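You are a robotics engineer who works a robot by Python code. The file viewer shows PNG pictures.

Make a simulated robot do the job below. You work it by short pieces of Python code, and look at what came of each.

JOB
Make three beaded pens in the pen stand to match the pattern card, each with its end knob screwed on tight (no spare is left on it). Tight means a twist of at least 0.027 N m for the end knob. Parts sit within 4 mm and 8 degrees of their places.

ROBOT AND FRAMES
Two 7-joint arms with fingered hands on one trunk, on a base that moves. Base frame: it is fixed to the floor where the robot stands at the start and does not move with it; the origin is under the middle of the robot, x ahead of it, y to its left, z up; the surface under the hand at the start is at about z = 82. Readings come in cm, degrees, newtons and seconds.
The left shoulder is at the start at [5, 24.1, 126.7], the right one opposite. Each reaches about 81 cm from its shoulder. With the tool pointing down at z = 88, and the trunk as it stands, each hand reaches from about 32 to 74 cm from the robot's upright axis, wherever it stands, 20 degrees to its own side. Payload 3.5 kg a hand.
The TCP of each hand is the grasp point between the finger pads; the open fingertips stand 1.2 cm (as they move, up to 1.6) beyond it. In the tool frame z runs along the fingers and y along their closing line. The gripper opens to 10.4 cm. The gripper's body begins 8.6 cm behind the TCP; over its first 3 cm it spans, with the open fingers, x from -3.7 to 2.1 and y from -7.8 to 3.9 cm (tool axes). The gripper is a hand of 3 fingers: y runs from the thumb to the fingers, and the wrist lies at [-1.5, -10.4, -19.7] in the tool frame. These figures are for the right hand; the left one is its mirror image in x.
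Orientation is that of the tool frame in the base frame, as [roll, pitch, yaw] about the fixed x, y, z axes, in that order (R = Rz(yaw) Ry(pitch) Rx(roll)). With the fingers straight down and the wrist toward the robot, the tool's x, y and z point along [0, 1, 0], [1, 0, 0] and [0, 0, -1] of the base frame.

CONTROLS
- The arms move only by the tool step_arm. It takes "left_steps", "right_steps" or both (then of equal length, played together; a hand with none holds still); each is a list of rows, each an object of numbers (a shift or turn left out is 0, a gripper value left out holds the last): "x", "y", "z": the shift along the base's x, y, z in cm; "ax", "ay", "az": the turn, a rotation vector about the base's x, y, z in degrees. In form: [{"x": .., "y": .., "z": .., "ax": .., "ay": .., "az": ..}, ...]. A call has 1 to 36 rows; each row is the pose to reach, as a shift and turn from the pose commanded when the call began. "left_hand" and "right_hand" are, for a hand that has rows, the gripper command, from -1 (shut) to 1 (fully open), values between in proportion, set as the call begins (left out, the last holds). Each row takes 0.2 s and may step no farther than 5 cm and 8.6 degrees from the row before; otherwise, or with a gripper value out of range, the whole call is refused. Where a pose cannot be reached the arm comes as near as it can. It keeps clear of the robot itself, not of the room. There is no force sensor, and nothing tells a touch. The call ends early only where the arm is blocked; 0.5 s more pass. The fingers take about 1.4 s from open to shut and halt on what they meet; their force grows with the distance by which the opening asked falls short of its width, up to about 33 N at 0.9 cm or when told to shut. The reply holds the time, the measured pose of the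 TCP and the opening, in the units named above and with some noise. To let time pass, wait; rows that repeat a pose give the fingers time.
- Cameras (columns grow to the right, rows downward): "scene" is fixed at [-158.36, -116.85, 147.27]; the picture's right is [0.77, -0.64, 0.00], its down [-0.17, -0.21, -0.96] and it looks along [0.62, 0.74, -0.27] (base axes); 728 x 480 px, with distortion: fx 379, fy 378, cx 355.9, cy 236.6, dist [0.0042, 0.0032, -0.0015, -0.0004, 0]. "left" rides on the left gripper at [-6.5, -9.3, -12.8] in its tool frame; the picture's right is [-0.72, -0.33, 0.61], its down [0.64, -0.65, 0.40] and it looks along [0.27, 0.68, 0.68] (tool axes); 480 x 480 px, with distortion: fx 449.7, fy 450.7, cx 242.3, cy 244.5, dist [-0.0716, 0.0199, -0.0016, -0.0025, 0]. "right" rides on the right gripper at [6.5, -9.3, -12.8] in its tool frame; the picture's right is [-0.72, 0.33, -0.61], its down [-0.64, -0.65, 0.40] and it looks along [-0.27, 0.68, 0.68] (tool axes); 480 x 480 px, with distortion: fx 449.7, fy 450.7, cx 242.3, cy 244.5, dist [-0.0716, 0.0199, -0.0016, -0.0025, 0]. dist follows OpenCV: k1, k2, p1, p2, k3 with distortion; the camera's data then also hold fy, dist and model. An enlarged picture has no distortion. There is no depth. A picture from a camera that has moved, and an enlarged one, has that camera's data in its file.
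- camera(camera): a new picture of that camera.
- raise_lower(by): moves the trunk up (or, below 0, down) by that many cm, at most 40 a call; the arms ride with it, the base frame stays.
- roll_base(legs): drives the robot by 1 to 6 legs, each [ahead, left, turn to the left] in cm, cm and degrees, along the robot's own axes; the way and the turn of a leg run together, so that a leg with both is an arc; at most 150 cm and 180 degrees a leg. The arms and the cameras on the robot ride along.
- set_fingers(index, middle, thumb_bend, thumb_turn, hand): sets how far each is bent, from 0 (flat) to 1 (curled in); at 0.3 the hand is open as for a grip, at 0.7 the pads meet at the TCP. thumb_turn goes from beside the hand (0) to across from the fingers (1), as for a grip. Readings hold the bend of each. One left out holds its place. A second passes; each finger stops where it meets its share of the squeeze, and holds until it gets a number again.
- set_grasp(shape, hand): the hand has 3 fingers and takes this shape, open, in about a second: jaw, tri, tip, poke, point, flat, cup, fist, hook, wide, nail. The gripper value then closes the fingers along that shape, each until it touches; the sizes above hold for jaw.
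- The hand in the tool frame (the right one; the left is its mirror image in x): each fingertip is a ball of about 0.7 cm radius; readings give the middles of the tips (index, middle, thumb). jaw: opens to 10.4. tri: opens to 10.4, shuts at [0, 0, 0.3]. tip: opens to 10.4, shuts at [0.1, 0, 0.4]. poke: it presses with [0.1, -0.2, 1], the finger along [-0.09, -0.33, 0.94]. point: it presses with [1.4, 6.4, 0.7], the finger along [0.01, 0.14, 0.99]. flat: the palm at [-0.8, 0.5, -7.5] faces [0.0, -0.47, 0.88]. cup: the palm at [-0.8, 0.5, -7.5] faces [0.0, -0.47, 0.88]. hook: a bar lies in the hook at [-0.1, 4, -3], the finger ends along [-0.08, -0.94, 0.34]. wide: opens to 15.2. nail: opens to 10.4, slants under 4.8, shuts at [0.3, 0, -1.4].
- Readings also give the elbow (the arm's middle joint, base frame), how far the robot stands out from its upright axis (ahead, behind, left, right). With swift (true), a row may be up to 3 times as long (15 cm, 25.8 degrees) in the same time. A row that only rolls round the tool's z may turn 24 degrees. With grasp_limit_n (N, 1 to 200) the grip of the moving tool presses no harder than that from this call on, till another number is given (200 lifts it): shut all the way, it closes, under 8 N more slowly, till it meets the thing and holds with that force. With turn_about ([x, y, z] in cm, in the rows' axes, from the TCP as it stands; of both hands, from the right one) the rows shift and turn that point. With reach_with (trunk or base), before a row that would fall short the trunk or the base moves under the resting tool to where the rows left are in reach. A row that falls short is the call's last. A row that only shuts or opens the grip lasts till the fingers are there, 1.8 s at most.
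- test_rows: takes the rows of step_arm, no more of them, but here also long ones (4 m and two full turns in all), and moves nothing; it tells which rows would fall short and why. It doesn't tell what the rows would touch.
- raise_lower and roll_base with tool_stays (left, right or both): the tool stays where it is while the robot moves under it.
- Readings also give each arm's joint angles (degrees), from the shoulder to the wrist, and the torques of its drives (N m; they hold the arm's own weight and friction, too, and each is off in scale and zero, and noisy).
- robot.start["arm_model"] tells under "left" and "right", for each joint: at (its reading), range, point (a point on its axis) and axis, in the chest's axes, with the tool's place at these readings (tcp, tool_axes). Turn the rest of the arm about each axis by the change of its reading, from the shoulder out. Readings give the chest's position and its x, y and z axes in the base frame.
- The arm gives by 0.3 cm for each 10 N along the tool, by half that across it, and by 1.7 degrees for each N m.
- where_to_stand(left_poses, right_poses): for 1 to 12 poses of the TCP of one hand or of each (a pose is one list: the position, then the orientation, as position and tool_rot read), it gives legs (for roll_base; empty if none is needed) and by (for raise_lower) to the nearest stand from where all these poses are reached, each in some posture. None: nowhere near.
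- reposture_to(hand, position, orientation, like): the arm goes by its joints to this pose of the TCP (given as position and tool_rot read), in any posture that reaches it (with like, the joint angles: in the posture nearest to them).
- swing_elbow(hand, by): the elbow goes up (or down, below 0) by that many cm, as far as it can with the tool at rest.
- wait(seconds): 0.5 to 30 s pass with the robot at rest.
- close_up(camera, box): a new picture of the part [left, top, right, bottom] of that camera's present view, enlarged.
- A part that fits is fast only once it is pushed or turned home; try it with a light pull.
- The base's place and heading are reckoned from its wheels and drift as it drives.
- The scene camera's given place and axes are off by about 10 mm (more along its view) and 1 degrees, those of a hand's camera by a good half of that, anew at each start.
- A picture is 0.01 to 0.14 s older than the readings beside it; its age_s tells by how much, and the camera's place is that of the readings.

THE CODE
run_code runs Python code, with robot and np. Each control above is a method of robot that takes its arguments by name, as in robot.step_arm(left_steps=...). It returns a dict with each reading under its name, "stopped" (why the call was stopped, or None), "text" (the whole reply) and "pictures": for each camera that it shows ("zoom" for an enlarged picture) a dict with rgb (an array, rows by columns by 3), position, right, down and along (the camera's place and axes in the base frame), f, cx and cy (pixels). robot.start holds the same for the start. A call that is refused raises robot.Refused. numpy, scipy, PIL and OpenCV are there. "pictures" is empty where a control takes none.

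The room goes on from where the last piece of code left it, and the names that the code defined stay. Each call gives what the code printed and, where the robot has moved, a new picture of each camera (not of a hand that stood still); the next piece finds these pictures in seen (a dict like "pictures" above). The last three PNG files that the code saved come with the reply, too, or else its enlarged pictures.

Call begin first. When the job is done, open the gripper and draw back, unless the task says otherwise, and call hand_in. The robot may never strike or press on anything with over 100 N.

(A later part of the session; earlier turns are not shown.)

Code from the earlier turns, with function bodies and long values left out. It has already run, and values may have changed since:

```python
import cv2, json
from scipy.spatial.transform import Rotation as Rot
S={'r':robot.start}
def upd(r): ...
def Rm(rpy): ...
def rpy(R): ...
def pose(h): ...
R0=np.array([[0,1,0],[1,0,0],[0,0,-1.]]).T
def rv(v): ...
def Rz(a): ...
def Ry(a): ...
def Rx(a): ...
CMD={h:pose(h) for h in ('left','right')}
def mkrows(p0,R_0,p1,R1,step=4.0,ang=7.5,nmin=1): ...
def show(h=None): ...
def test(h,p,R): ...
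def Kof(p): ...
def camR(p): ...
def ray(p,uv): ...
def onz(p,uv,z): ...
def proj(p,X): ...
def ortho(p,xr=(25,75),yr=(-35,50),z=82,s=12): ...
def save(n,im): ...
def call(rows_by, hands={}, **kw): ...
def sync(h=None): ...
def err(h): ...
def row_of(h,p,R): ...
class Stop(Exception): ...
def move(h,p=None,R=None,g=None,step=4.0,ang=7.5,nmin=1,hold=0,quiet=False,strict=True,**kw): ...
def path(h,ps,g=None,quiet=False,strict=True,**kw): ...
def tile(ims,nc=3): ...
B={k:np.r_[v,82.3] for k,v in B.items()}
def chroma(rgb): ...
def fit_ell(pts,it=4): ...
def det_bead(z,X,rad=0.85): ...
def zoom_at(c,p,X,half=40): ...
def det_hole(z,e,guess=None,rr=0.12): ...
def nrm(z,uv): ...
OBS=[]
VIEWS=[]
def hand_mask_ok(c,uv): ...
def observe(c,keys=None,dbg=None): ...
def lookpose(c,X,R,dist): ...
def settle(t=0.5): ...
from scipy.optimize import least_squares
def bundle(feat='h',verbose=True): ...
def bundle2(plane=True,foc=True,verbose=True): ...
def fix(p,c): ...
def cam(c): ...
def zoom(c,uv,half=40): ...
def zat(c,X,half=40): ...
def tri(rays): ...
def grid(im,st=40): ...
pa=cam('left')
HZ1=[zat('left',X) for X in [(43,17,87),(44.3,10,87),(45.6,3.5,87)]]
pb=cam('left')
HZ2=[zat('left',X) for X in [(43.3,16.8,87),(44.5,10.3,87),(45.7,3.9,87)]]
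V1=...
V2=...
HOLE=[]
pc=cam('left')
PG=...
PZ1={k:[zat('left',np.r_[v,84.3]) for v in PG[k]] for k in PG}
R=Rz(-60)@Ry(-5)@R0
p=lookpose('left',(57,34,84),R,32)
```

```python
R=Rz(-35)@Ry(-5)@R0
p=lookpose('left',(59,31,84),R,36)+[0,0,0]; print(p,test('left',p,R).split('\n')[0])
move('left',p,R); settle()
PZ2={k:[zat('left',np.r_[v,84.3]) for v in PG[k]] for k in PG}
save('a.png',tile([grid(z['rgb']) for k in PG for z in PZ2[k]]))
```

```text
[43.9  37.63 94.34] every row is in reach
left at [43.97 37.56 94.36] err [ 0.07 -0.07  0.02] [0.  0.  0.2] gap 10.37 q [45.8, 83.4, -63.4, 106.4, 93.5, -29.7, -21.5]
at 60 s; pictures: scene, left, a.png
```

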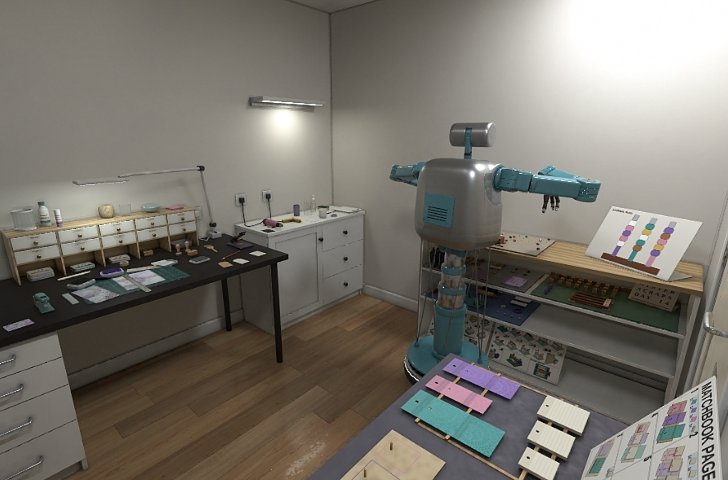

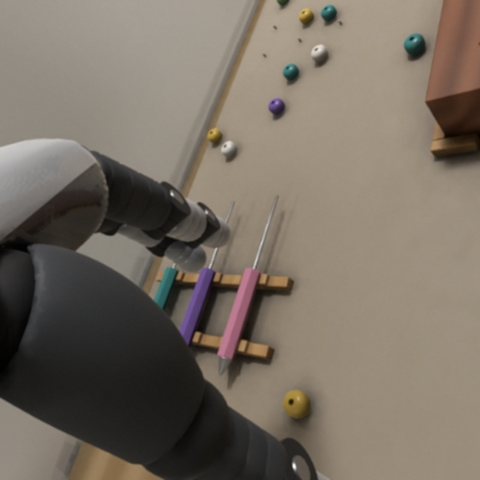

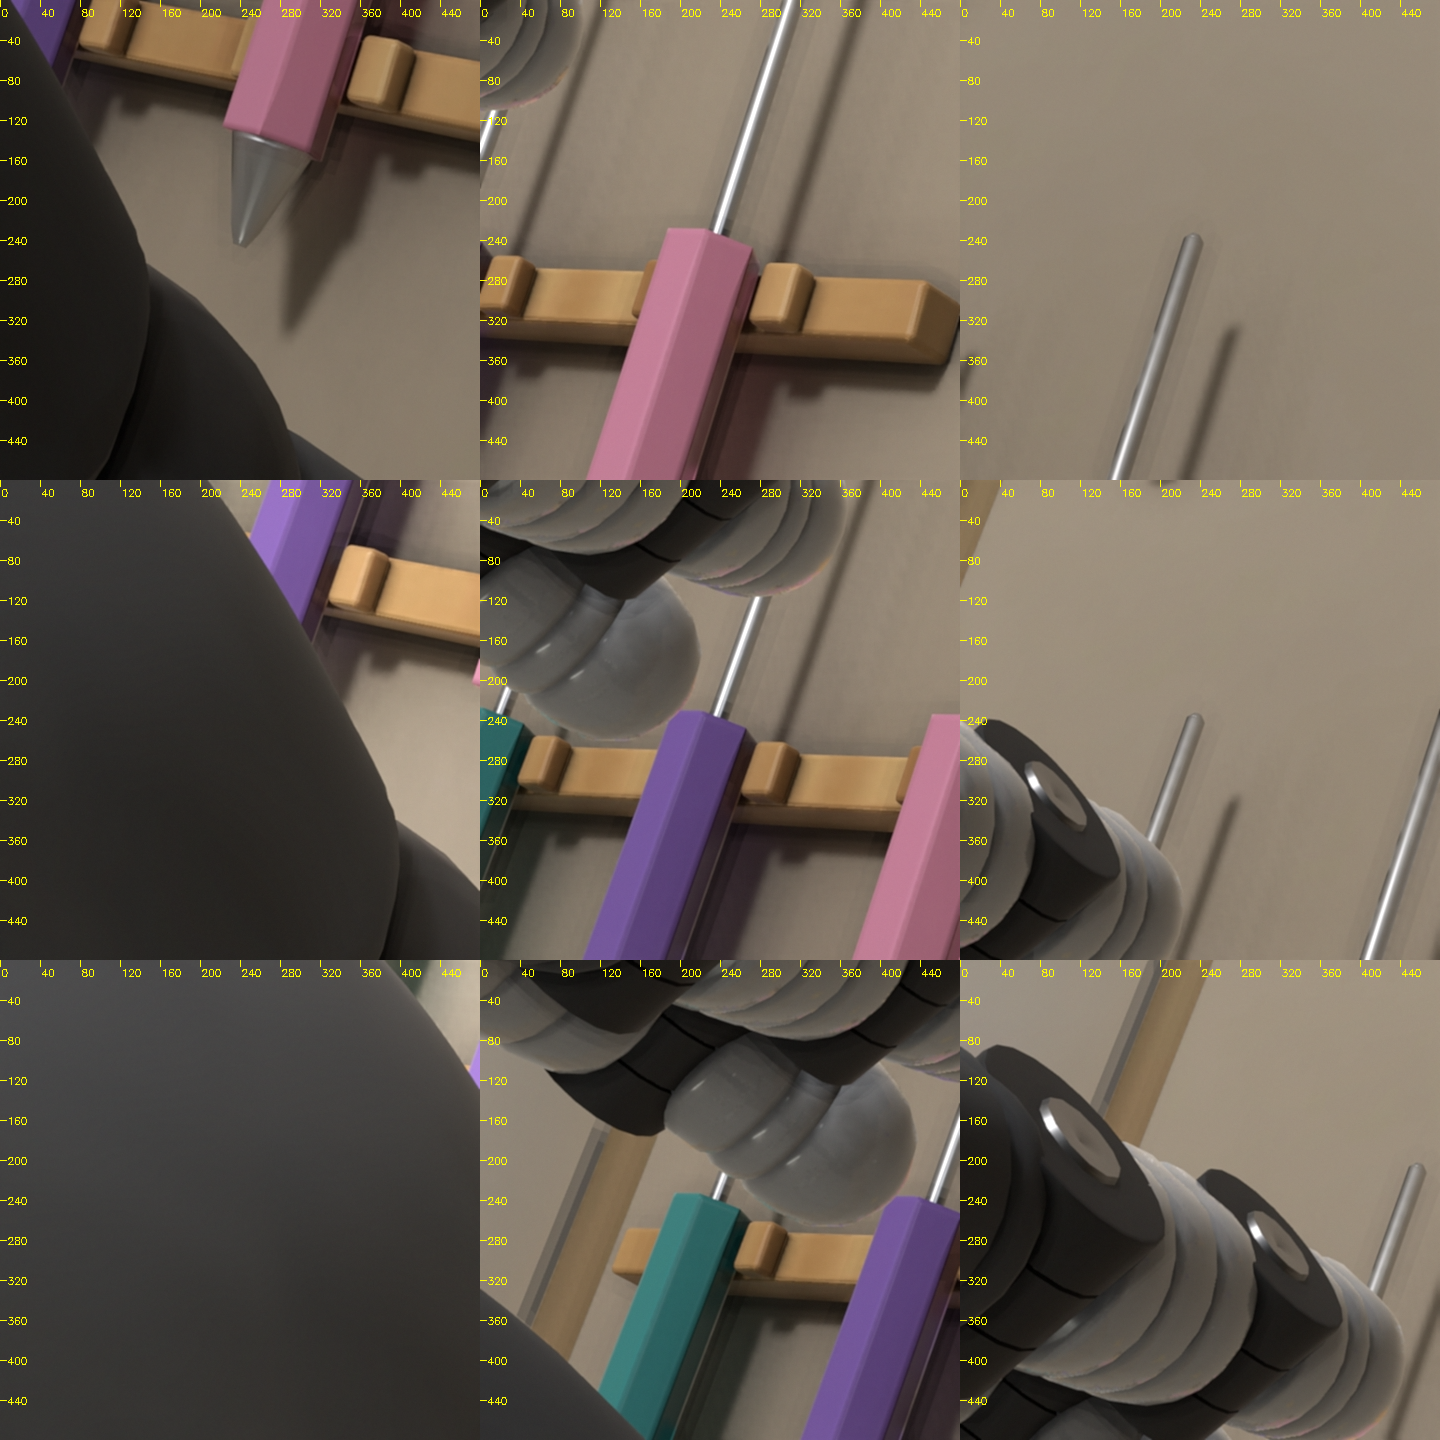

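```python
tipP=tri([ray(PZ1['pink'][0],(246,243)),ray(PZ2['pink'][0],(239,245))]); print(tipP)
endP=tri([ray(PZ1['pink'][2],(245,243)),ray(PZ2['pink'][2],(234,235))]); print(endP)
endU=tri([ray(PZ1['purple'][2],(240,244)),ray(PZ2['purple'][2],(237,234))]); print(endU)
d=endP[0]-tipP[0]; print(np.linalg.norm(d),np.degrees(np.arctan2(d[0],-d[1])))
print('top flat corners',tri([ray(PZ1['pink'][1],(208,233)),ray(PZ2['pink'][1],(188,229))]),tri([ray(PZ1['pink'][1],(246,262)),ray(PZ2['pink'][1],(233,230))]))
print('side vertex',tri([ray(PZ1['pink'][1],(272,279)),ray(PZ2['pink'][1],(273,246))]))
print('peg',tri([ray(PZ1['pink'][1],(272,335)),ray(PZ2['pink'][1],(297,290))]))
print('rail',tri([ray(PZ1['pink'][1],(420,413)),ray(PZ2['pink'][1],(445,283))]))
zp=endP[0][2]
for k,uv in (('pink',(236,248)),('purple',(240,245)),('teal',(240,251))): print(k,onz(PZ1[k][1],uv,zp))
print(onz(PZ1['teal'][2],(243,249),zp))
print('width',np.linalg.norm(onz(PZ1['pink'][1],(198,221),zp)-onz(PZ1['pink'][1],(272,279),zp)))
print('rod',np.linalg.norm(onz(PZ2['pink'][2],(224,243),zp)-onz(PZ2['pink'][2],(242,248),zp)))
print('bead',np.median([o['size'].min()*np.dot(B[o['k']]-VIEWS[o['v']]['pos'][0],VIEWS[o['v']]['R'][0][:,2]) for o in OBS if o['v']==0]),np.median([o['hs'].min()*np.dot(B[o['k']]-VIEWS[o['v']]['pos'][0],VIEWS[o['v']]['R'][0][:,2]) for o in OBS if o['v']==0]))
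save('a.png',np.zeros((8,8,3),'u1'))
```

```text
(array([55.05, 40.32, 84.32]), [0.052, 0.052])
(array([57.54, 26.3 , 84.51]), [0.034, 0.034])
(array([62.42, 27.2 , 84.52]), [0.031, 0.031])
14.244228050048743 10.102964444933455
top flat corners (array([56.53, 32.75, 85.09]), [0.071, 0.071]) (array([55.97, 32.61, 84.94]), [0.034, 0.034])
side vertex (array([55.81, 32.55, 84.39]), [0.02, 0.02])
peg (array([55.34, 32.97, 84.19]), [0.009, 0.009])
rail (array([53.56, 32.28, 83.75]), [0.014, 0.014])
pink [56.36 32.61 84.51]
purple [61.22 33.52 84.51]
teal [66.13 34.43 84.51]
[67.29 28.09 84.51]
width 1.2260192333002782
rod 0.3739544237997281
bead 1.5158024869818156 0.34768443541176314
at 60 s; pictures: a.png
```

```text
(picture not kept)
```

```python
move('left',[48,32,98],Rz(10)@R0)
def grip(h,g,n=1,quiet=False,**kw):
    r=path(h,[CMD[h]]*n,g=g,quiet=True,**kw)
    if not quiet: print(h,g,'gap',r[h+'_finger_gap'],r[h+'_fingertips'],r[h+'_bend'])
    return r
for g in [0.4,0,-0.3,-0.5,-0.6,-0.7,-0.8,-1]: grip('left',g)
grip('left',-0.3)
for sh in ['tip','tri','nail']:
    upd(robot.set_grasp(shape=sh,hand='right')); print(sh)
    for g in [0,-0.3,-0.5,-0.6,-0.7,-0.8,-1]: grip('right',g)
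upd(robot.set_grasp(shape='tip',hand='right')); grip('right',-0.7)
```

```text
left at [48.02 32.08 98.01] err [0.02 0.08 0.01] [ 0.02 -0.1   0.2 ] gap 10.37 q [54.4, 66.3, -60.7, 118.8, 39.9, -71.6, 64.0]
left 0.4 gap 7.24 [[-0.54, 4.15, 0.55], [1.12, 4.31, 0.41], [-0.09, -4.0, 0.41]] [0.43, 0.43, 0.42, 0.99]
left 0 gap 5.21 [[-0.63, 3.28, 0.38], [1.13, 3.31, 0.39], [0.09, -3.39, 0.3]] [0.5, 0.5, 0.5, 1.0]
left -0.3 gap 3.51 [[-0.55, 2.28, 0.42], [1.09, 2.34, 0.41], [-0.01, -2.33, 0.24]] [0.58, 0.57, 0.56, 1.0]
left -0.5 gap 2.42 [[-0.54, 1.87, 0.34], [1.24, 2.01, 0.45], [0.01, -1.91, 0.22]] [0.61, 0.6, 0.61, 1.0]
left -0.6 gap 2.13 [[-0.59, 1.21, 0.16], [1.14, 1.54, 0.29], [-0.13, -0.93, 0.11]] [0.69, 0.64, 0.64, 1.0]
left -0.7 gap 1.65 [[-0.71, 1.41, 0.4], [1.13, 1.51, 0.44], [0.01, -1.42, 0.17]] [0.65, 0.64, 0.63, 1.0]
left -0.8 gap 0.92 [[-0.55, 1.1, 0.38], [1.14, 1.19, 0.25], [-0.03, -1.26, 0.27]] [0.67, 0.67, 0.67, 1.0]
left -1 gap 0.0 [[-0.75, -0.11, 0.19], [0.99, 0.3, 0.36], [0.0, 0.46, -0.11]] [0.72, 0.71, 0.72, 1.0]
left -0.3 gap 3.26 [[-0.58, 2.49, 0.42], [1.15, 2.55, 0.4], [-0.02, -2.64, 0.34]] [0.56, 0.56, 0.57, 1.0]
tip
right 0 gap 5.07 [[0.01, 3.2, 0.41], [-0.85, -0.4, -4.77], [-0.05, -3.33, 0.28]] [0.5, 0.93, 0.51, 1.0]
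right -0.3 gap 3.46 [[0.01, 2.56, 0.49], [-0.85, -0.4, -4.77], [0.0, -2.58, 0.29]] [0.56, 0.93, 0.57, 1.0]
right -0.5 gap 2.25 [[-0.03, 1.83, 0.44], [-0.85, -0.4, -4.77], [-0.04, -1.86, 0.28]] [0.6, 0.93, 0.62, 1.0]
right -0.6 gap 1.94 [[0.08, 1.42, 0.28], [-0.81, -0.42, -4.87], [0.01, -1.42, 0.19]] [0.64, 0.94, 0.63, 1.0]
right -0.7 gap 1.61 [[0.23, 0.6, 0.14], [-0.82, -0.42, -4.82], [0.09, -0.75, 0.01]] [0.71, 0.94, 0.65, 1.0]
right -0.8 gap 1.28 [[0.06, 1.18, 0.43], [-0.9, -0.48, -4.7], [0.04, -1.24, 0.22]] [0.66, 0.93, 0.66, 1.0]
right -1 gap 0.0 [[0.22, 0.37, 0.37], [-0.9, -0.41, -4.79], [0.03, -0.68, 0.3]] [0.7, 0.93, 0.7, 1.0]
tri
right 0 gap 5.08 [[0.83, 3.22, 0.44], [-0.91, 3.32, 0.37], [0.02, -3.31, 0.3]] [0.5, 0.5, 0.5, 1.0]
right -0.3 gap 3.55 [[0.79, 2.53, 0.44], [-0.91, 2.43, 0.39], [0.0, -2.36, 0.31]] [0.56, 0.57, 0.57, 1.0]
right -0.5 gap 2.44 [[0.9, 2.08, 0.43], [-0.86, 2.06, 0.39], [-0.03, -2.08, 0.3]] [0.6, 0.6, 0.61, 1.0]
right -0.6 gap 2.16 [[0.75, 1.6, 0.28], [-0.92, 1.71, 0.3], [0.05, -1.41, 0.23]] [0.63, 0.63, 0.63, 1.0]
right -0.7 gap 1.64 [[0.9, 1.43, 0.44], [-0.83, 1.45, 0.45], [0.05, -1.41, 0.23]] [0.64, 0.64, 0.64, 1.0]
right -0.8 gap 1.21 [[0.78, 1.01, 0.28], [-0.95, 1.12, 0.25], [0.06, -0.77, 0.05]] [0.69, 0.68, 0.65, 1.0]
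right -1 gap 0.0 [[0.93, 0.23, 0.44], [-1.05, 0.26, 0.31], [-0.05, -0.24, 0.23]] [0.71, 0.71, 0.7, 1.0]
nail
right 0 gap 5.34 [[-0.02, 2.97, -1.1], [-0.89, -0.36, -4.75], [0.0, -3.19, -1.0]] [0.6, 0.94, 0.38, 1.0]
right -0.3 gap 3.59 [[0.15, 2.48, -1.45], [-0.91, -0.47, -4.75], [0.11, -2.54, -1.47]] [0.68, 0.93, 0.47, 1.0]
right -0.5 gap 2.6 [[0.22, 1.92, -1.33], [-0.91, -0.47, -4.75], [0.19, -2.07, -1.45]] [0.71, 0.93, 0.5, 1.0]
right -0.6 gap 2.03 [[0.42, 1.71, -1.47], [-0.91, -0.47, -4.75], [0.2, -1.79, -1.6]] [0.72, 0.93, 0.5, 1.0]
right -0.7 gap 1.4 [[0.3, 1.36, -1.44], [-0.9, -0.41, -4.8], [0.17, -1.55, -1.49]] [0.73, 0.93, 0.5, 1.0]
right -0.8 gap 1.09 [[0.3, 1.18, -1.46], [-0.91, -0.42, -4.75], [0.37, -1.15, -1.6]] [0.74, 0.93, 0.5, 1.0]
right -1 gap 0.0 [[0.45, 0.51, -1.38], [-0.84, -0.4, -4.85], [0.32, -0.79, -1.39]] [0.76, 0.93, 0.51, 1.0]
right -0.7 gap 1.38 [[0.14, 1.51, 0.38], [-0.92, -0.39, -4.68], [-0.05, -1.51, 0.32]] [0.63, 0.93, 0.64, 1.0]
at 101 s; pictures: scene, right, left
```

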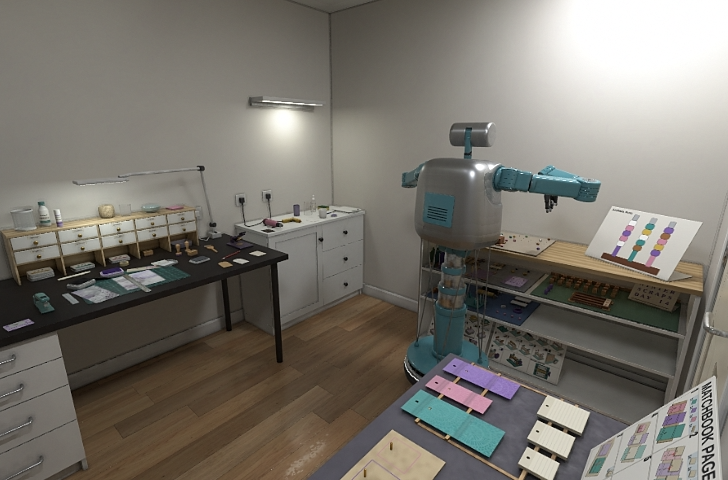

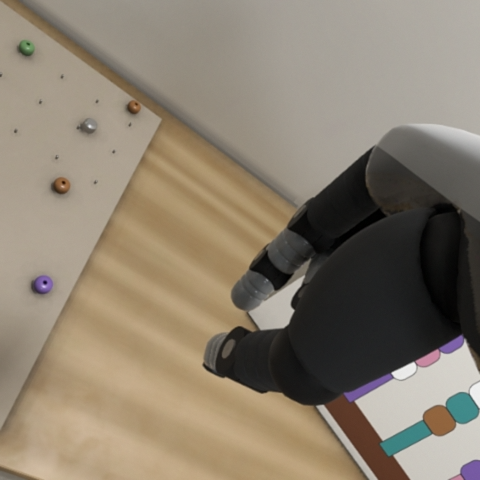

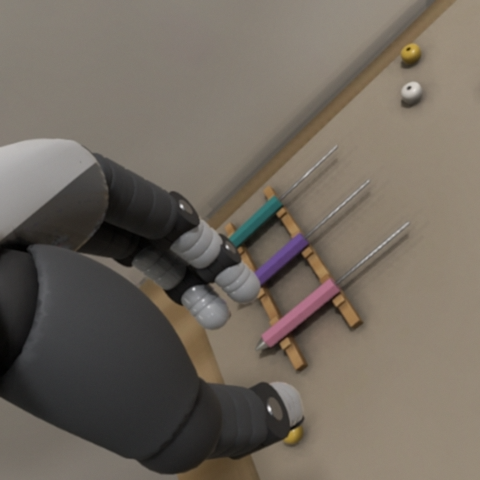

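```python
U=np.array([-np.sin(np.radians(10.1)),np.cos(np.radians(10.1)),0])
PEN={'pink':np.array([56.38,32.62,84.42]),'purple':np.array([61.26,33.52,84.42]),'teal':np.array([66.15,34.42,84.42])}
TA=14
Rpick=Rz(10.1)@Rx(TA)@R0
Rins=Rz(10.5)@Rx(-90+TA)@R0
def pickpose(k):
    # middle ball (1.13,.,0.4) 0.03 under the axis, index ball 1.85 from barrel end
    idx=Rpick@np.array([-0.58,0,0.42]); mid=Rpick@np.array([1.13,0,0.42])
    p=PEN[k]+U*(1.9-idx@U); p[2]=PEN[k][2]-0.03-mid[2]
    return p
for k in PEN:
    p=pickpose(k); print(k,p,test('left',p,Rpick))
for H in HOLE: print(test('left',H+[0,0,3],Rins))
print(robot.where_to_stand(left_poses=[list(pickpose(k))+list(rpy(Rpick)) for k in PEN]+[list(H+[0,0,dz])+list(rpy(Rins)) for H in HOLE for dz in (3,8)])['text'])
```

```text
pink [55.97 34.94 84.52] every row is in reach
left fingertips at the last pose, as now bent (base frame): [[58.5, 34.8, 83.9], [58.2, 36.5, 84.3], [53.3, 34.5, 84.2]]
purple [60.85 35.84 84.52] every row is in reach
left fingertips at the last pose, as now bent (base frame): [[63.3, 35.7, 83.9], [63.1, 37.4, 84.3], [58.2, 35.4, 84.2]]
teal [65.74 36.74 84.52] every row is in reach
left fingertips at the last pose, as now bent (base frame): [[68.2, 36.6, 83.9], [67.9, 38.3, 84.3], [63.1, 36.3, 84.2]]
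every row is in reach
left fingertips at the last pose, as now bent (base frame): [[45.7, 16.6, 90.6], [45.7, 17.0, 88.9], [40.7, 15.9, 90.0]]
every row is in reach
left fingertips at the last pose, as now bent (base frame): [[46.9, 10.2, 90.6], [46.8, 10.6, 88.9], [41.9, 9.5, 90.0]]
every row is in reach
left fingertips at the last pose, as now bent (base frame): [[48.1, 3.8, 90.6], [48.0, 4.2, 89.0], [43.0, 3.1, 90.0]]
legs: [[7.5, 0.0, 0.0]]
by: -10.0
at 101 s; pictures: scene
```

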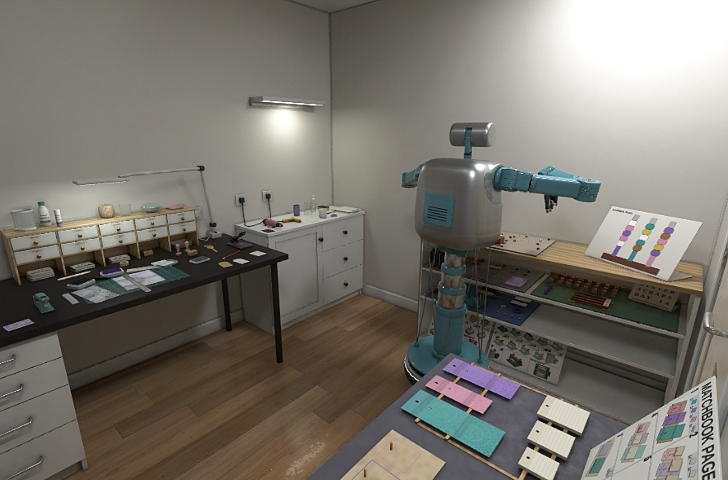

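```python
def mpose(h):
    # measured pose, orientation refined from camera axes is not needed: readings to 0.1 deg
    return pose(h)
def goto(h,p,R=None,tol=0.03,it=3,quiet=False,**kw):
    p=np.array(p,float); R=TGT[h][1] if R is None else R
    off=OFF[h]
    move(h,p-off[0],rv(-off[1])@R,quiet=True,**kw)
    for i in range(it+1):
        pm,Rmm=pose(h); e=pm-p; ew=Rot.from_matrix(Rmm@R.T).as_rotvec(degrees=True)
        if i==it or (np.abs(e).max()<tol and np.abs(ew).max()<0.3): break
        if np.linalg.norm(e)>1.0 or np.linalg.norm(ew)>3: print('big error, no correction',e,ew); break
        move(h,CMD[h][0]-e,rv(-ew)@CMD[h][1],quiet=True,hold=1)
    OFF[h]=(p-CMD[h][0],Rot.from_matrix(R@CMD[h][1].T).as_rotvec(degrees=True))
    TGT[h]=(p,R)
    if not quiet: print(h,'at',pm,'e',e,ew,'its',i,'off',OFF[h][0],'gap',S['r'][h+'_finger_gap'],'q',S['r'][h+'_joint angles'])
    return e
TGT={h:CMD[h] for h in CMD}; OFF={h:(np.zeros(3),np.zeros(3)) for h in CMD}
def tips(h):
    p,R=pose(h); return p+np.array(S['r'][h+'_fingertips'])@R.T
def mark(z,pts,col=(255,0,0),rad=None,im=None):
    im=z['rgb'].copy() if im is None else im
    for X in np.array(pts).reshape(-1,3):
        uv=proj(z,X)[0]
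        if not np.all(np.abs(uv)<1e4): continue
        c=tuple(int(round(a)) for a in uv)
        cv2.drawMarker(im,c,col,cv2.MARKER_CROSS,8,1)
        if rad: cv2.circle(im,c,int(z['f']*rad/np.dot(X-z['position'],z['along'])),col,1)
    return im
pp=pickpose('pink')
goto('left',pp+[0,0,8],Rpick); goto('left',pp+[0,0,2.5])
z=zat('left',pp+[0,0,1.2],110)
im=mark(z,tips('left'),rad=0.7); im=mark(z,[PEN['pink'],PEN['pink']+U*7.85,PEN['pink']+[0,0,0.55],PEN['pink']+[0,0,0.55]+U*6.8],(0,255,0),im=im)
save('a.png',cv2.resize(im,(960,960)))
```

```text
left at [55.97 35.02 92.5 ] e [ 0.    0.08 -0.02] [-0.23  0.16 -0.45] its 3 off [-0.05 -0.05 -0.12] gap 3.26 q [58.5, 49.5, -65.9, 92.5, 30.1, -72.3, 51.1]
left at [55.86 34.97 87.06] e [-0.11  0.03  0.04] [-0.12  0.08  0.22] its 3 off [-0.04 -0.08 -0.12] gap 3.26 q [55.2, 46.7, -69.1, 86.2, 25.8, -65.9, 54.6]
at 106 s; pictures: scene, left, a.png
```

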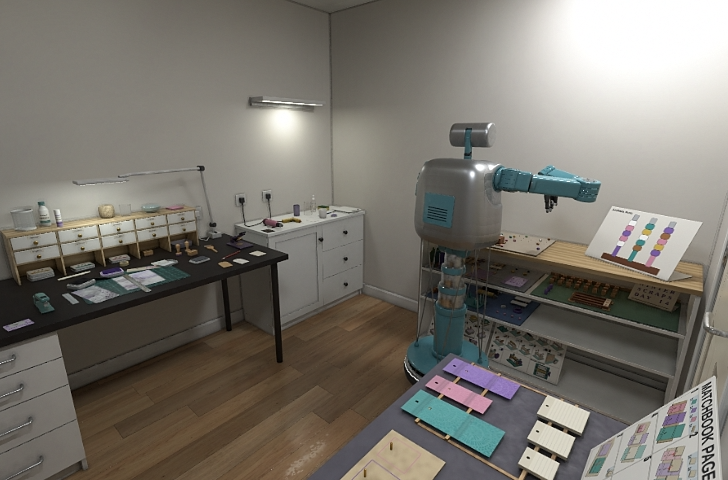

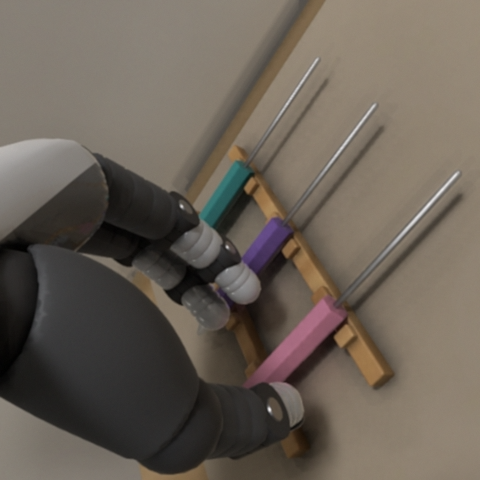

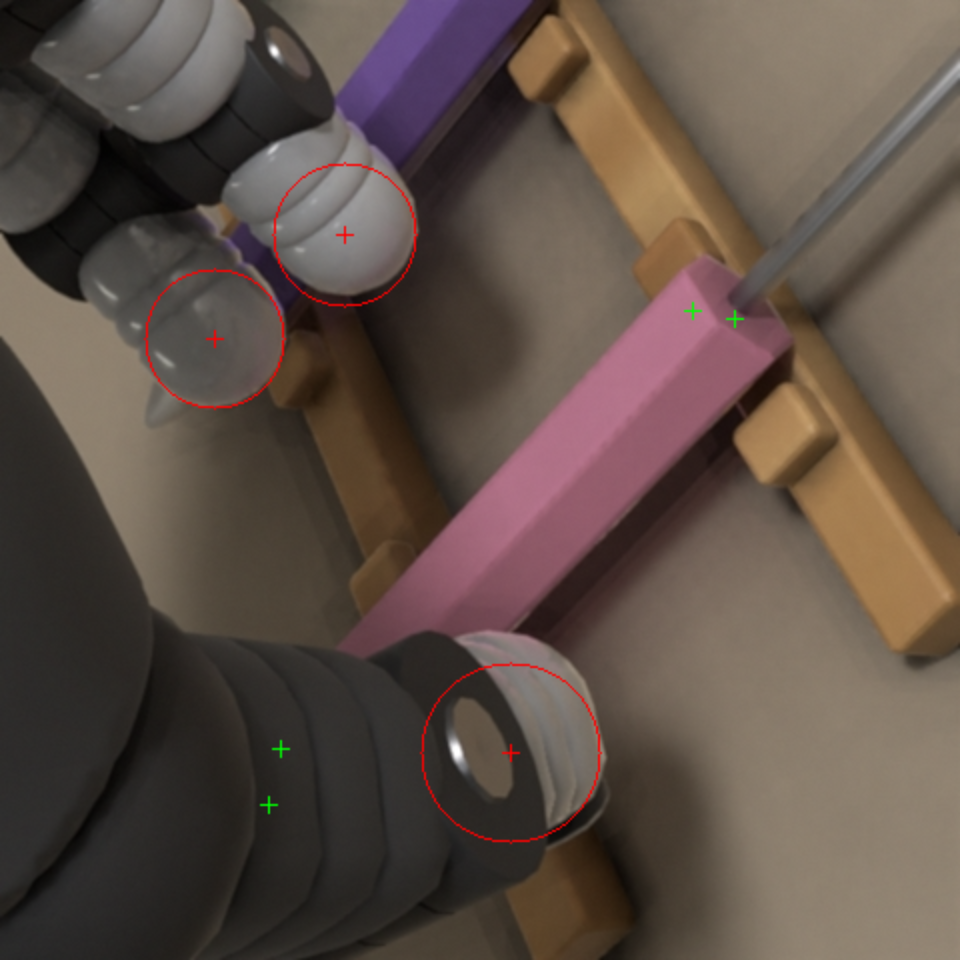

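```python
def tiny(h,d,n=1,w=0):
    p0=pose(h)[0]
    move(h,CMD[h][0]+d,quiet=True,hold=n-1); a=pose(h)[0]-p0
    if w: settle(w)
    e,ew=err(h)
    print(np.array(d),'->',a,pose(h)[0]-p0,'err',e,ew,S['r']['clock'])
for d in [(0,0,0),(0,0,0),(0.05,0,0),(0.05,0,0),(0.05,0,0),(0.05,0,0),(-0.05,0,0),(-0.05,0,0),(-0.05,0,0),(-0.05,0,0),(0,0.05,0),(0,0.05,0),(0,0.05,0),(0,-0.05,0),(0,-0.05,0),(0,-0.05,0),(0,0,0.3),(0,0,0.3),(0,0,-0.3),(0,0,-0.3)]:
    tiny('left',np.array(d),1,1.0)
save('a.png',np.zeros((8,8,3),'u1'))
```

```text
[0 0 0] -> [-0.01  0.01 -0.01] [-0.01  0.   -0.01] err [-0.15 -0.05 -0.1 ] [ 0.02 -0.09  0.17] 107.1
[0 0 0] -> [ 0.   -0.01  0.  ] [0. 0. 0.] err [-0.15 -0.05 -0.1 ] [ 0.02 -0.09  0.17] 108.4
[0.05 0.   0.  ] -> [0.2  0.1  0.07] [0.21 0.08 0.08] err [ 0.01  0.03 -0.02] [ 0.02 -0.09  0.17] 109.9
[0.05 0.   0.  ] -> [ 0.04 -0.15 -0.23] [ 0.05 -0.15 -0.22] err [ 0.01 -0.12 -0.24] [ 0.02 -0.09  0.17] 111.4
[0.05 0.   0.  ] -> [0.   0.01 0.  ] [0.   0.01 0.  ] err [-0.04 -0.11 -0.24] [ 0.02 -0.09  0.17] 112.7
[0.05 0.   0.  ] -> [ 0.06  0.06 -0.04] [ 0.06  0.07 -0.02] err [-0.03 -0.04 -0.26] [ 0.02 -0.09  0.17] 114.2
[-0.05  0.    0.  ] -> [-0.1  -0.09  0.19] [-0.11 -0.07  0.17] err [-0.09 -0.11 -0.09] [ 0.02 -0.09  0.17] 115.7
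[-0.05  0.    0.  ] -> [ 0.03  0.06 -0.02] [ 0.02  0.06 -0.03] err [-0.02 -0.05 -0.12] [ 0.02 -0.09  0.17] 117.1
[-0.05  0.    0.  ] -> [0.01 0.   0.01] [0.01 0.   0.01] err [ 0.04 -0.05 -0.11] [ 0.02 -0.09  0.17] 118.4
[-0.05  0.    0.  ] -> [0. 0. 0.] [0. 0. 0.] err [ 0.09 -0.05 -0.11] [ 0.02 -0.09  0.17] 119.7
[0.   0.05 0.  ] -> [-0.01 -0.01  0.04] [-0.01 -0.02  0.03] err [ 0.08 -0.12 -0.08] [ 0.02 -0.09  0.17] 121.1
[0.   0.05 0.  ] -> [-0.11  0.17 -0.04] [-0.1   0.15 -0.03] err [-0.02 -0.02 -0.11] [ 0.02 -0.09  0.17] 122.6
[0.   0.05 0.  ] -> [0.   0.01 0.  ] [0.   0.01 0.  ] err [-0.02 -0.06 -0.11] [ 0.02 -0.09  0.17] 123.9
[ 0.   -0.05  0.  ] -> [0.   0.   0.01] [0.   0.   0.01] err [-0.02 -0.01 -0.1 ] [ 0.02 -0.09  0.17] 125.2
[ 0.   -0.05  0.  ] -> [-0.02 -0.14 -0.12] [-0.03 -0.12 -0.14] err [-0.05 -0.08 -0.24] [ 0.02 -0.09  0.17] 126.6
[ 0.   -0.05  0.  ] -> [ 0.   -0.01  0.  ] [ 0.   -0.01  0.01] err [-0.05 -0.04 -0.23] [ 0.02 -0.09  0.17] 127.9
[0.  0.  0.3] -> [ 0.07 -0.06  0.48] [ 0.08 -0.07  0.48] err [ 0.03 -0.11 -0.05] [ 0.02 -0.09  0.17] 129.5
[0.  0.  0.3] -> [-0.04  0.07  0.29] [-0.03  0.08  0.3 ] err [-0.   -0.03 -0.05] [ 0.02 -0.09  0.17] 131.1
[ 0.   0.  -0.3] -> [-0.05 -0.07 -0.27] [-0.06 -0.07 -0.27] err [-0.06 -0.1  -0.02] [ 0.02 -0.09  0.17] 132.6
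[ 0.   0.  -0.3] -> [ 0.06  0.03 -0.27] [ 0.04  0.04 -0.27] err [-0.02 -0.06  0.01] [ 0.02 -0.09  0.17] 134.0
at 134 s; pictures: scene, a.png
```

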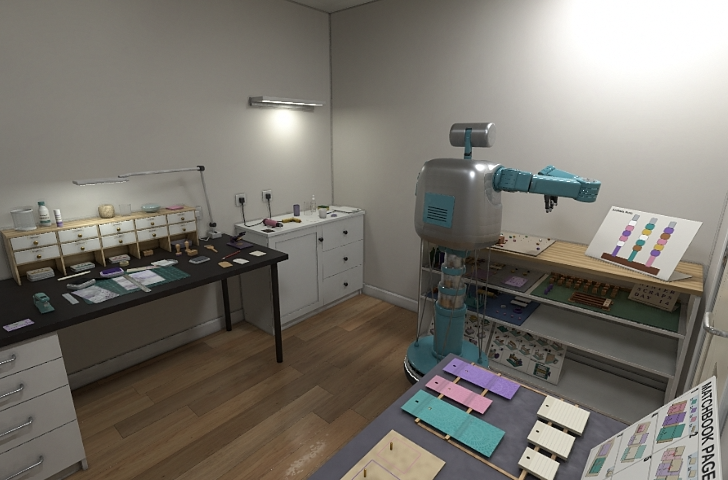

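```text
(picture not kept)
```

```python
def track(z0,z1):
    a=cv2.cvtColor(z0['rgb'],cv2.COLOR_RGB2GRAY).astype('f4'); b=cv2.cvtColor(z1['rgb'],cv2.COLOR_RGB2GRAY).astype('f4')
    T=a[140:340,140:340]; m=cv2.matchTemplate(b,T,cv2.TM_CCOEFF_NORMED); _,mx,_,l=cv2.minMaxLoc(m)
    x,y=l
    sx=0.5*(m[y,x-1]-m[y,x+1])/(m[y,x-1]-2*m[y,x]+m[y,x+1]); sy=0.5*(m[y-1,x]-m[y+1,x])/(m[y-1,x]-2*m[y,x]+m[y+1,x])
    return np.array([x+sx-140,y+sy-140])
p0=cam('left'); X=PEN['pink']; uv=proj(p0,X)[0]; z0=zoom('left',uv); c0=CMD['left'][0].copy(); m0=pose('left')[0]
dep=np.dot(X-z0['position'],z0['along']); Rc=camR(z0)
def inimg(d): # camera shift d -> apparent shift (mm) 
    q=dict(z0); q['position']=z0['position']+d; return (proj(q,X)[0]-proj(z0,X)[0])*dep/z0['f']*10
for d in [(0.05,0,0),(0.05,0,0),(0.05,0,0),(0.05,0,0),(-0.05,0,0),(-0.05,0,0),(-0.05,0,0),(-0.05,0,0),(0,0.05,0),(0,0.05,0),(0,0.05,0),(0,-0.05,0),(0,-0.05,0),(0,-0.05,0),(0,0,0.3),(0,0,-0.3),(0.02,0,0),(0.02,0,0),(-0.02,0,0),(-0.02,0,0)]:
    move('left',CMD['left'][0]+d,quiet=True); settle(); z=zoom('left',uv)
    print(np.array(d),'seen',track(z0,z)*dep/z0['f']*10,'cmd',inimg(CMD['left'][0]-c0),'tcp read',inimg(pose('left')[0]-m0),'cam read',(proj(z,X)[0]-proj(z0,X)[0])*dep/z0['f']*10,(z['position']-z0['position'])*10)
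save('a.png',np.zeros((8,8,3),'u1'))
```

```text
[0.05 0.   0.  ] seen [-0.16  1.08] cmd [0.18 0.43] tcp read [ 0.82 -0.23] cam read [-1.16 -0.34] [ 0.2   0.21 -2.5 ]
[0.05 0.   0.  ] seen [-0.15  0.97] cmd [0.36 0.86] tcp read [ 0.78 -0.32] cam read [-1.15 -0.41] [ 0.2   0.31 -2.6 ]
[0.05 0.   0.  ] seen [0.06 1.96] cmd [0.54 1.29] tcp read [-1.07  0.88] cam read [-1.04  0.87] [ 1.7  -0.39 -2.01]
[0.05 0.   0.  ] seen [0.89 2.13] cmd [0.73 1.73] tcp read [2.   2.41] cam read [1.27 2.02] [2.6  0.31 0.1 ]
[-0.05  0.    0.  ] seen [0.8  2.12] cmd [0.54 1.29] tcp read [1.94 2.4 ] cam read [1.16 1.93] [2.5  0.31 0.  ]
[-0.05  0.    0.  ] seen [0.22 0.83] cmd [0.36 0.86] tcp read [-0.56  0.55] cam read [-0.25  0.41] [ 0.8  -0.09 -1.  ]
[-0.05  0.    0.  ] seen [0.15 0.99] cmd [0.18 0.43] tcp read [-0.6   0.75] cam read [-0.33  0.49] [ 0.8  -0.19 -1.  ]
[-0.05  0.    0.  ] seen [-0.42 -0.25] cmd [0. 0.] tcp read [-0.32 -0.58] cam read [-1.74 -0.69] [-0.8 -0.3 -1.7]
[0.   0.05 0.  ] seen [-0.48 -0.13] cmd [ 0.35 -0.26] tcp read [-0.35 -0.44] cam read [-1.82 -0.6 ] [-0.8  -0.41 -1.7 ]
[0.   0.05 0.  ] seen [ 0.49 -1.01] cmd [ 0.71 -0.52] tcp read [ 0.13 -0.64] cam read [ 0.33 -2.17] [-1.    2.11 -1.29]
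[0.   0.05 0.  ] seen [ 1.32 -0.76] cmd [ 1.07 -0.78] tcp read [ 1.02 -1.41] cam read [ 1.81 -0.97] [ 0.9   2.32 -1.1 ]
[ 0.   -0.05  0.  ] seen [0.29 0.16] cmd [ 0.71 -0.52] tcp read [-0.9  -0.96] cam read [-0.08 -0.47] [ 0.7   1.01 -1.8 ]
[ 0.   -0.05  0.  ] seen [0.35 0.06] cmd [ 0.35 -0.26] tcp read [-0.86 -1.1 ] cam read [ 0.   -0.53] [ 0.7   1.11 -1.8 ]
[ 0.   -0.05  0.  ] seen [0.35 0.06] cmd [0. 0.] tcp read [-0.86 -1.1 ] cam read [ 0.01 -0.54] [ 0.7   1.11 -1.8 ]
[0.  0.  0.3] seen [1.75 0.31] cmd [1.91 0.41] tcp read [ 2.56 -0.56] cam read [ 1.75 -1.19] [-0.6  1.4  1. ]
[ 0.   0.  -0.3] seen [-0.21  0.14] cmd [0. 0.] tcp read [-0.7   0.68] cam read [-0.19 -1.37] [-0.5   1.02 -1.69]
[0.02 0.   0.  ] seen [-0.08  0.1 ] cmd [0.07 0.17] tcp read [-0.59  0.72] cam read [-0.04 -1.41] [-0.5   1.12 -1.59]
[0.02 0.   0.  ] seen [-0.07  0.1 ] cmd [0.14 0.34] tcp read [-0.59  0.72] cam read [-0.04 -1.41] [-0.5   1.12 -1.59]
[-0.02  0.    0.  ] seen [-0.42  0.22] cmd [0.07 0.17] tcp read [-0.96  0.88] cam read [-0.33 -1.29] [-0.7   0.62 -1.39]
[-0.02  0.    0.  ] seen [-0.49  0.24] cmd [0. 0.] tcp read [-1.    0.79] cam read [-0.41 -1.3 ] [-0.7   0.62 -1.49]
at 153 s; pictures: scene, a.png
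```

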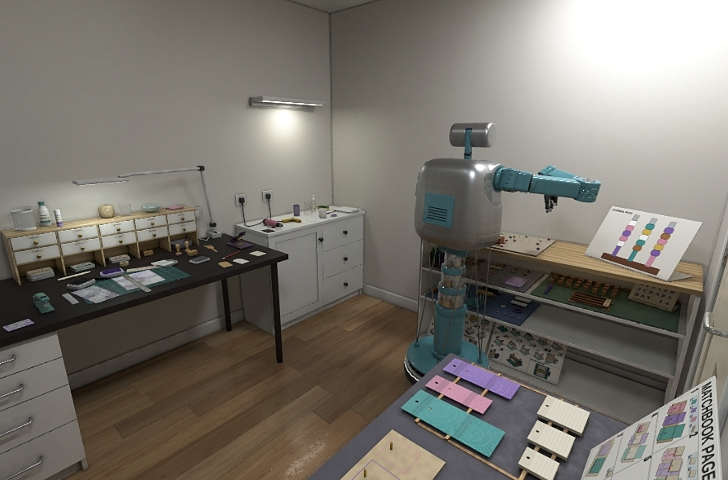

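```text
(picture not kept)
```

```python
OFF['left']=(np.array([-0.02,-0.05,-0.08]),np.array([-0.1,0,0.15]))
OFF['right']=(np.array([-0.15,0.25,0.05]),np.array([0,0.1,0.4]))
def goto(h,p=None,R=None,quiet=False,learn=0.2,**kw):
    p=TGT[h][0] if p is None else np.array(p,float); R=TGT[h][1] if R is None else R
    o,ow=OFF[h]
    d=np.linalg.norm(p-o-CMD[h][0])
    try: r=move(h,p-o,rv(-ow)@R,quiet=True,**kw)
    except Stop:
        OFF[h]=(np.zeros(3),np.zeros(3)); TGT[h]=CMD[h]; raise
    e,ew=err(h); TGT[h]=(p,R)
    if learn and d>0.5 and np.linalg.norm(e-o)<0.6: OFF[h]=(o+learn*(e-o),ow+learn*(ew-ow))
    if not quiet: print(h,'at',pose(h)[0],'e',e-o,ew-ow,'off',OFF[h][0],'gap',S['r'][h+'_finger_gap'],'q',S['r'][h+'_joint angles'])
    return r
goto('left',pp+[0,0,0.8],Rpick,step=1); goto('left',pp,step=0.4)
z=zat('left',pp,110)
im=mark(z,tips('left'),rad=0.7); im=mark(z,[PEN['pink'],PEN['pink']+[0,0,0.55]],(0,255,0),im=im)
grip('left',-1,n=3,grasp_limit_n=8); settle(1)
print(S['r']['left_finger_gap'],S['r']['left_fingertips'],S['r']['text'])
z2=zat('left',pp,110)
save('a.png',cv2.resize(np.hstack([im,z2['rgb']]),(1440,720)))
```

```text
left at [55.89 34.99 85.35] e [-0.08  0.05  0.03] [ 0.13 -0.17  0.05] off [-0.04 -0.04 -0.07] gap 3.26 q [53.4, 45.3, -68.9, 83.9, 23.5, -64.1, 55.2]
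left at [56.05 34.91 84.52] e [ 0.08 -0.03 -0.  ] [ 0.03 -0.19  0.05] off [-0.02 -0.05 -0.08] gap 3.26 q [52.8, 44.6, -69.1, 82.5, 22.9, -63.1, 55.4]
left -1 gap 0.12 [[-0.54, 0.54, 0.53], [1.06, 1.01, 0.37], [-0.08, -1.36, 0.43]] [0.65, 0.69, 0.69, 1.0]
0.12 [[-0.54, 0.54, 0.53], [1.06, 1.01, 0.37], [-0.08, -1.36, 0.43]] clock: 157.4
left_position: [55.96, 34.93, 84.58]
left_tool_rot: [179.8, -14.2, 100.3]
left_finger_gap: 0.12
left_shape: jaw
left_bend: [0.65, 0.69, 0.69, 1.0]
left_fingertips: [[-0.54, 0.54, 0.53], [1.06, 1.01, 0.37], [-0.08, -1.36, 0.43]]
left_joint angles: [52.9, 44.5, -69.0, 82.4, 22.9, -63.1, 55.4]
left_joint torques: [10.08, 3.17, 3.67, 2.77, -0.17, -0.12, -0.07]
left_elbow: [22.87, 43.29, 111.92]
right_position: [44.93, -24.82, 107.85]
right_tool_rot: [-179.9, 0.2, 90.5]
right_finger_gap: 1.4
right_shape: tip
right_bend: [0.63, 0.93, 0.64, 1.0]
right_fingertips: [[0.14, 1.51, 0.38], [-0.92, -0.39, -4.68], [-0.07, -1.59, 0.32]]
right_joint angles: [80.8, 64.3, -71.6, 130.4, 55.8, -82.1, 64.5]
right_joint torques: [8.75, 1.42, 5.34, 0.65, -0.52, 0.35, 0.06]
right_elbow: [20.17, -50.13, 123.84]
trunk travel left (down, up): [-36.2, 39.2]
robot x, y, heading: [-0.13, 0.16, -0.1]
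stands out: [61.2, 24.0, 50.6, 56.7]
chest position: [3.06, 0.08, 126.87]
chest axes: [[0.9965, 0.0, -0.0833], [0.0, 1.0, 0.0], [0.0833, 0.0, 0.9965]]
at 157 s; pictures: scene, left, a.png
```

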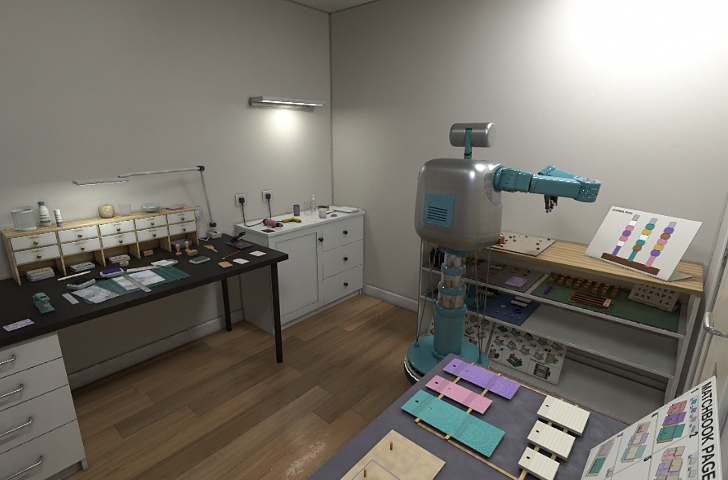

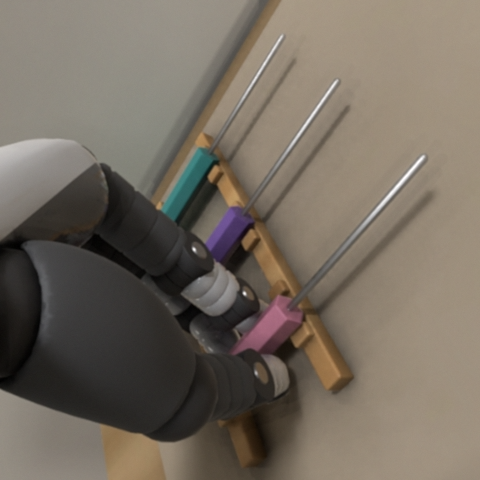

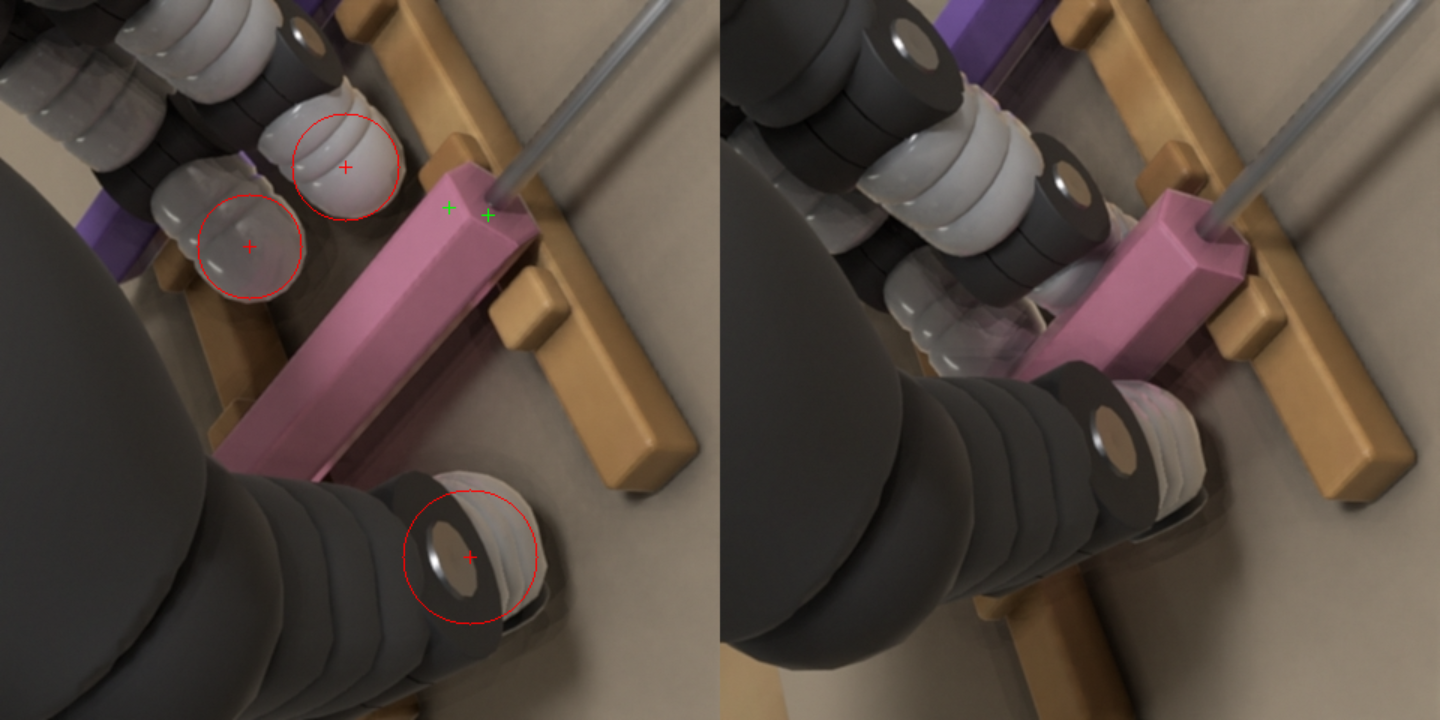

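```python
goto('left',pp+[0,0,1.5],step=0.4)
z1=zat('left',pose('left')[0],110)
goto('left',pp+[0,0,4],step=1)
z2=zat('left',pose('left')[0],110)
print(S['r']['left_fingertips'])
save('a.png',cv2.resize(np.hstack([z1['rgb'],z2['rgb']]),(1440,720)))
```

```text
left at [56.05 35.   86.06] e [0.08 0.06 0.04] [ 0.13 -0.17  0.15] off [-0.   -0.04 -0.07] gap 0.08 q [54.9, 46.1, -70.3, 84.9, 24.6, -64.6, 55.6]
left at [55.95 34.88 88.36] e [-0.02 -0.06 -0.16] [ 0.13 -0.17  0.15] off [-0.   -0.05 -0.1 ] gap 0.2 q [56.4, 47.5, -69.1, 88.1, 26.5, -67.7, 54.4]
[[-0.61, 0.51, 0.48], [1.06, 1.01, 0.37], [0.04, -1.42, 0.4]]
at 160 s; pictures: scene, left, a.png
```

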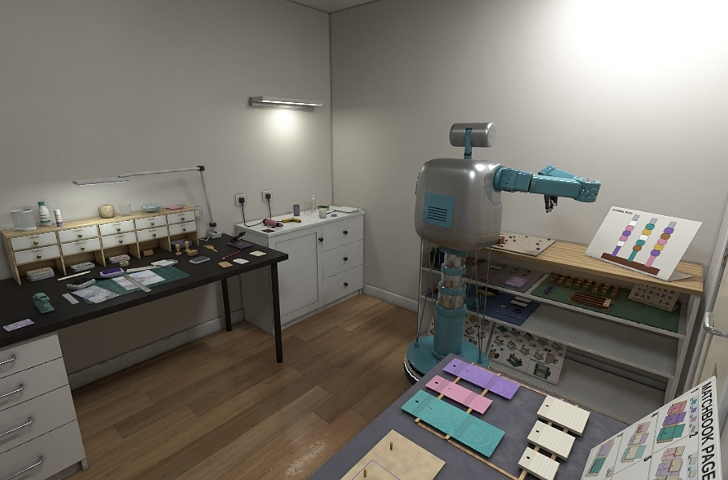

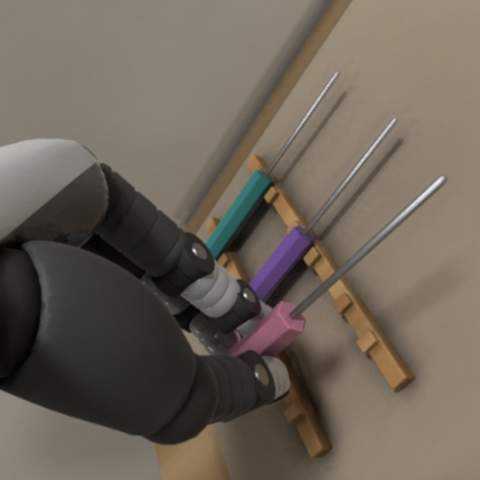

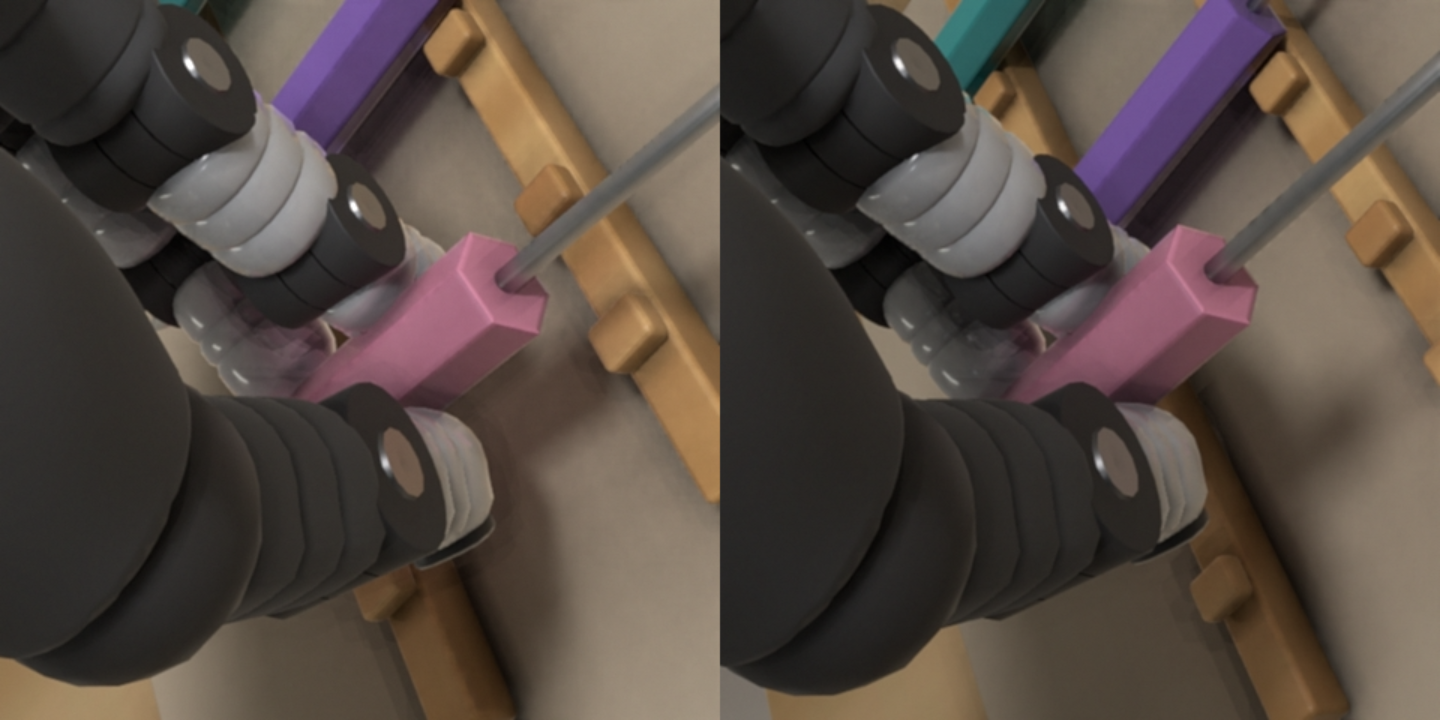

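```python
def inhand(tag=None):
    p=cam('left'); return p
sc=cam('scene'); pr=cam('right')
print('card corner',onz(pr,(248,315),82.3))
for uv in [(584,252),(667,280),(693,276)]: print(uv,onz(sc,uv,82.3))
goto('left',[54,31,96],step=2)
goto('left',[52,24,99],Rins,step=2,ang=5)
print(S['r']['left_fingertips'],S['r']['left_elbow'])
```

```text
card corner [ 65.58 -37.65  82.3 ]
(584, 252) [ 64.47 -44.95  82.3 ]
(667, 280) [ 49.05 -84.52  82.3 ]
(693, 276) [ 63.99 -90.79  82.3 ]
left at [53.91 30.95 95.91] e [-0.09 -0.05 -0.09] [ 0.13 -0.17  0.15] off [-0.02 -0.06 -0.12] gap 0.21 q [60.9, 48.6, -65.9, 102.4, 29.9, -83.3, 55.7]
left at [51.94 24.01 99.22] e [-0.06  0.01  0.22] [-0.38  0.39 -0.44] off [-0.03 -0.06 -0.08] gap 0.23 q [15.2, 50.4, -22.9, 91.2, 128.8, -26.8, -0.4]
[[-0.61, 0.51, 0.48], [1.06, 1.01, 0.37], [0.04, -1.42, 0.4]] [11.21, 46.69, 107.55]
at 166 s; pictures: scene, left
```

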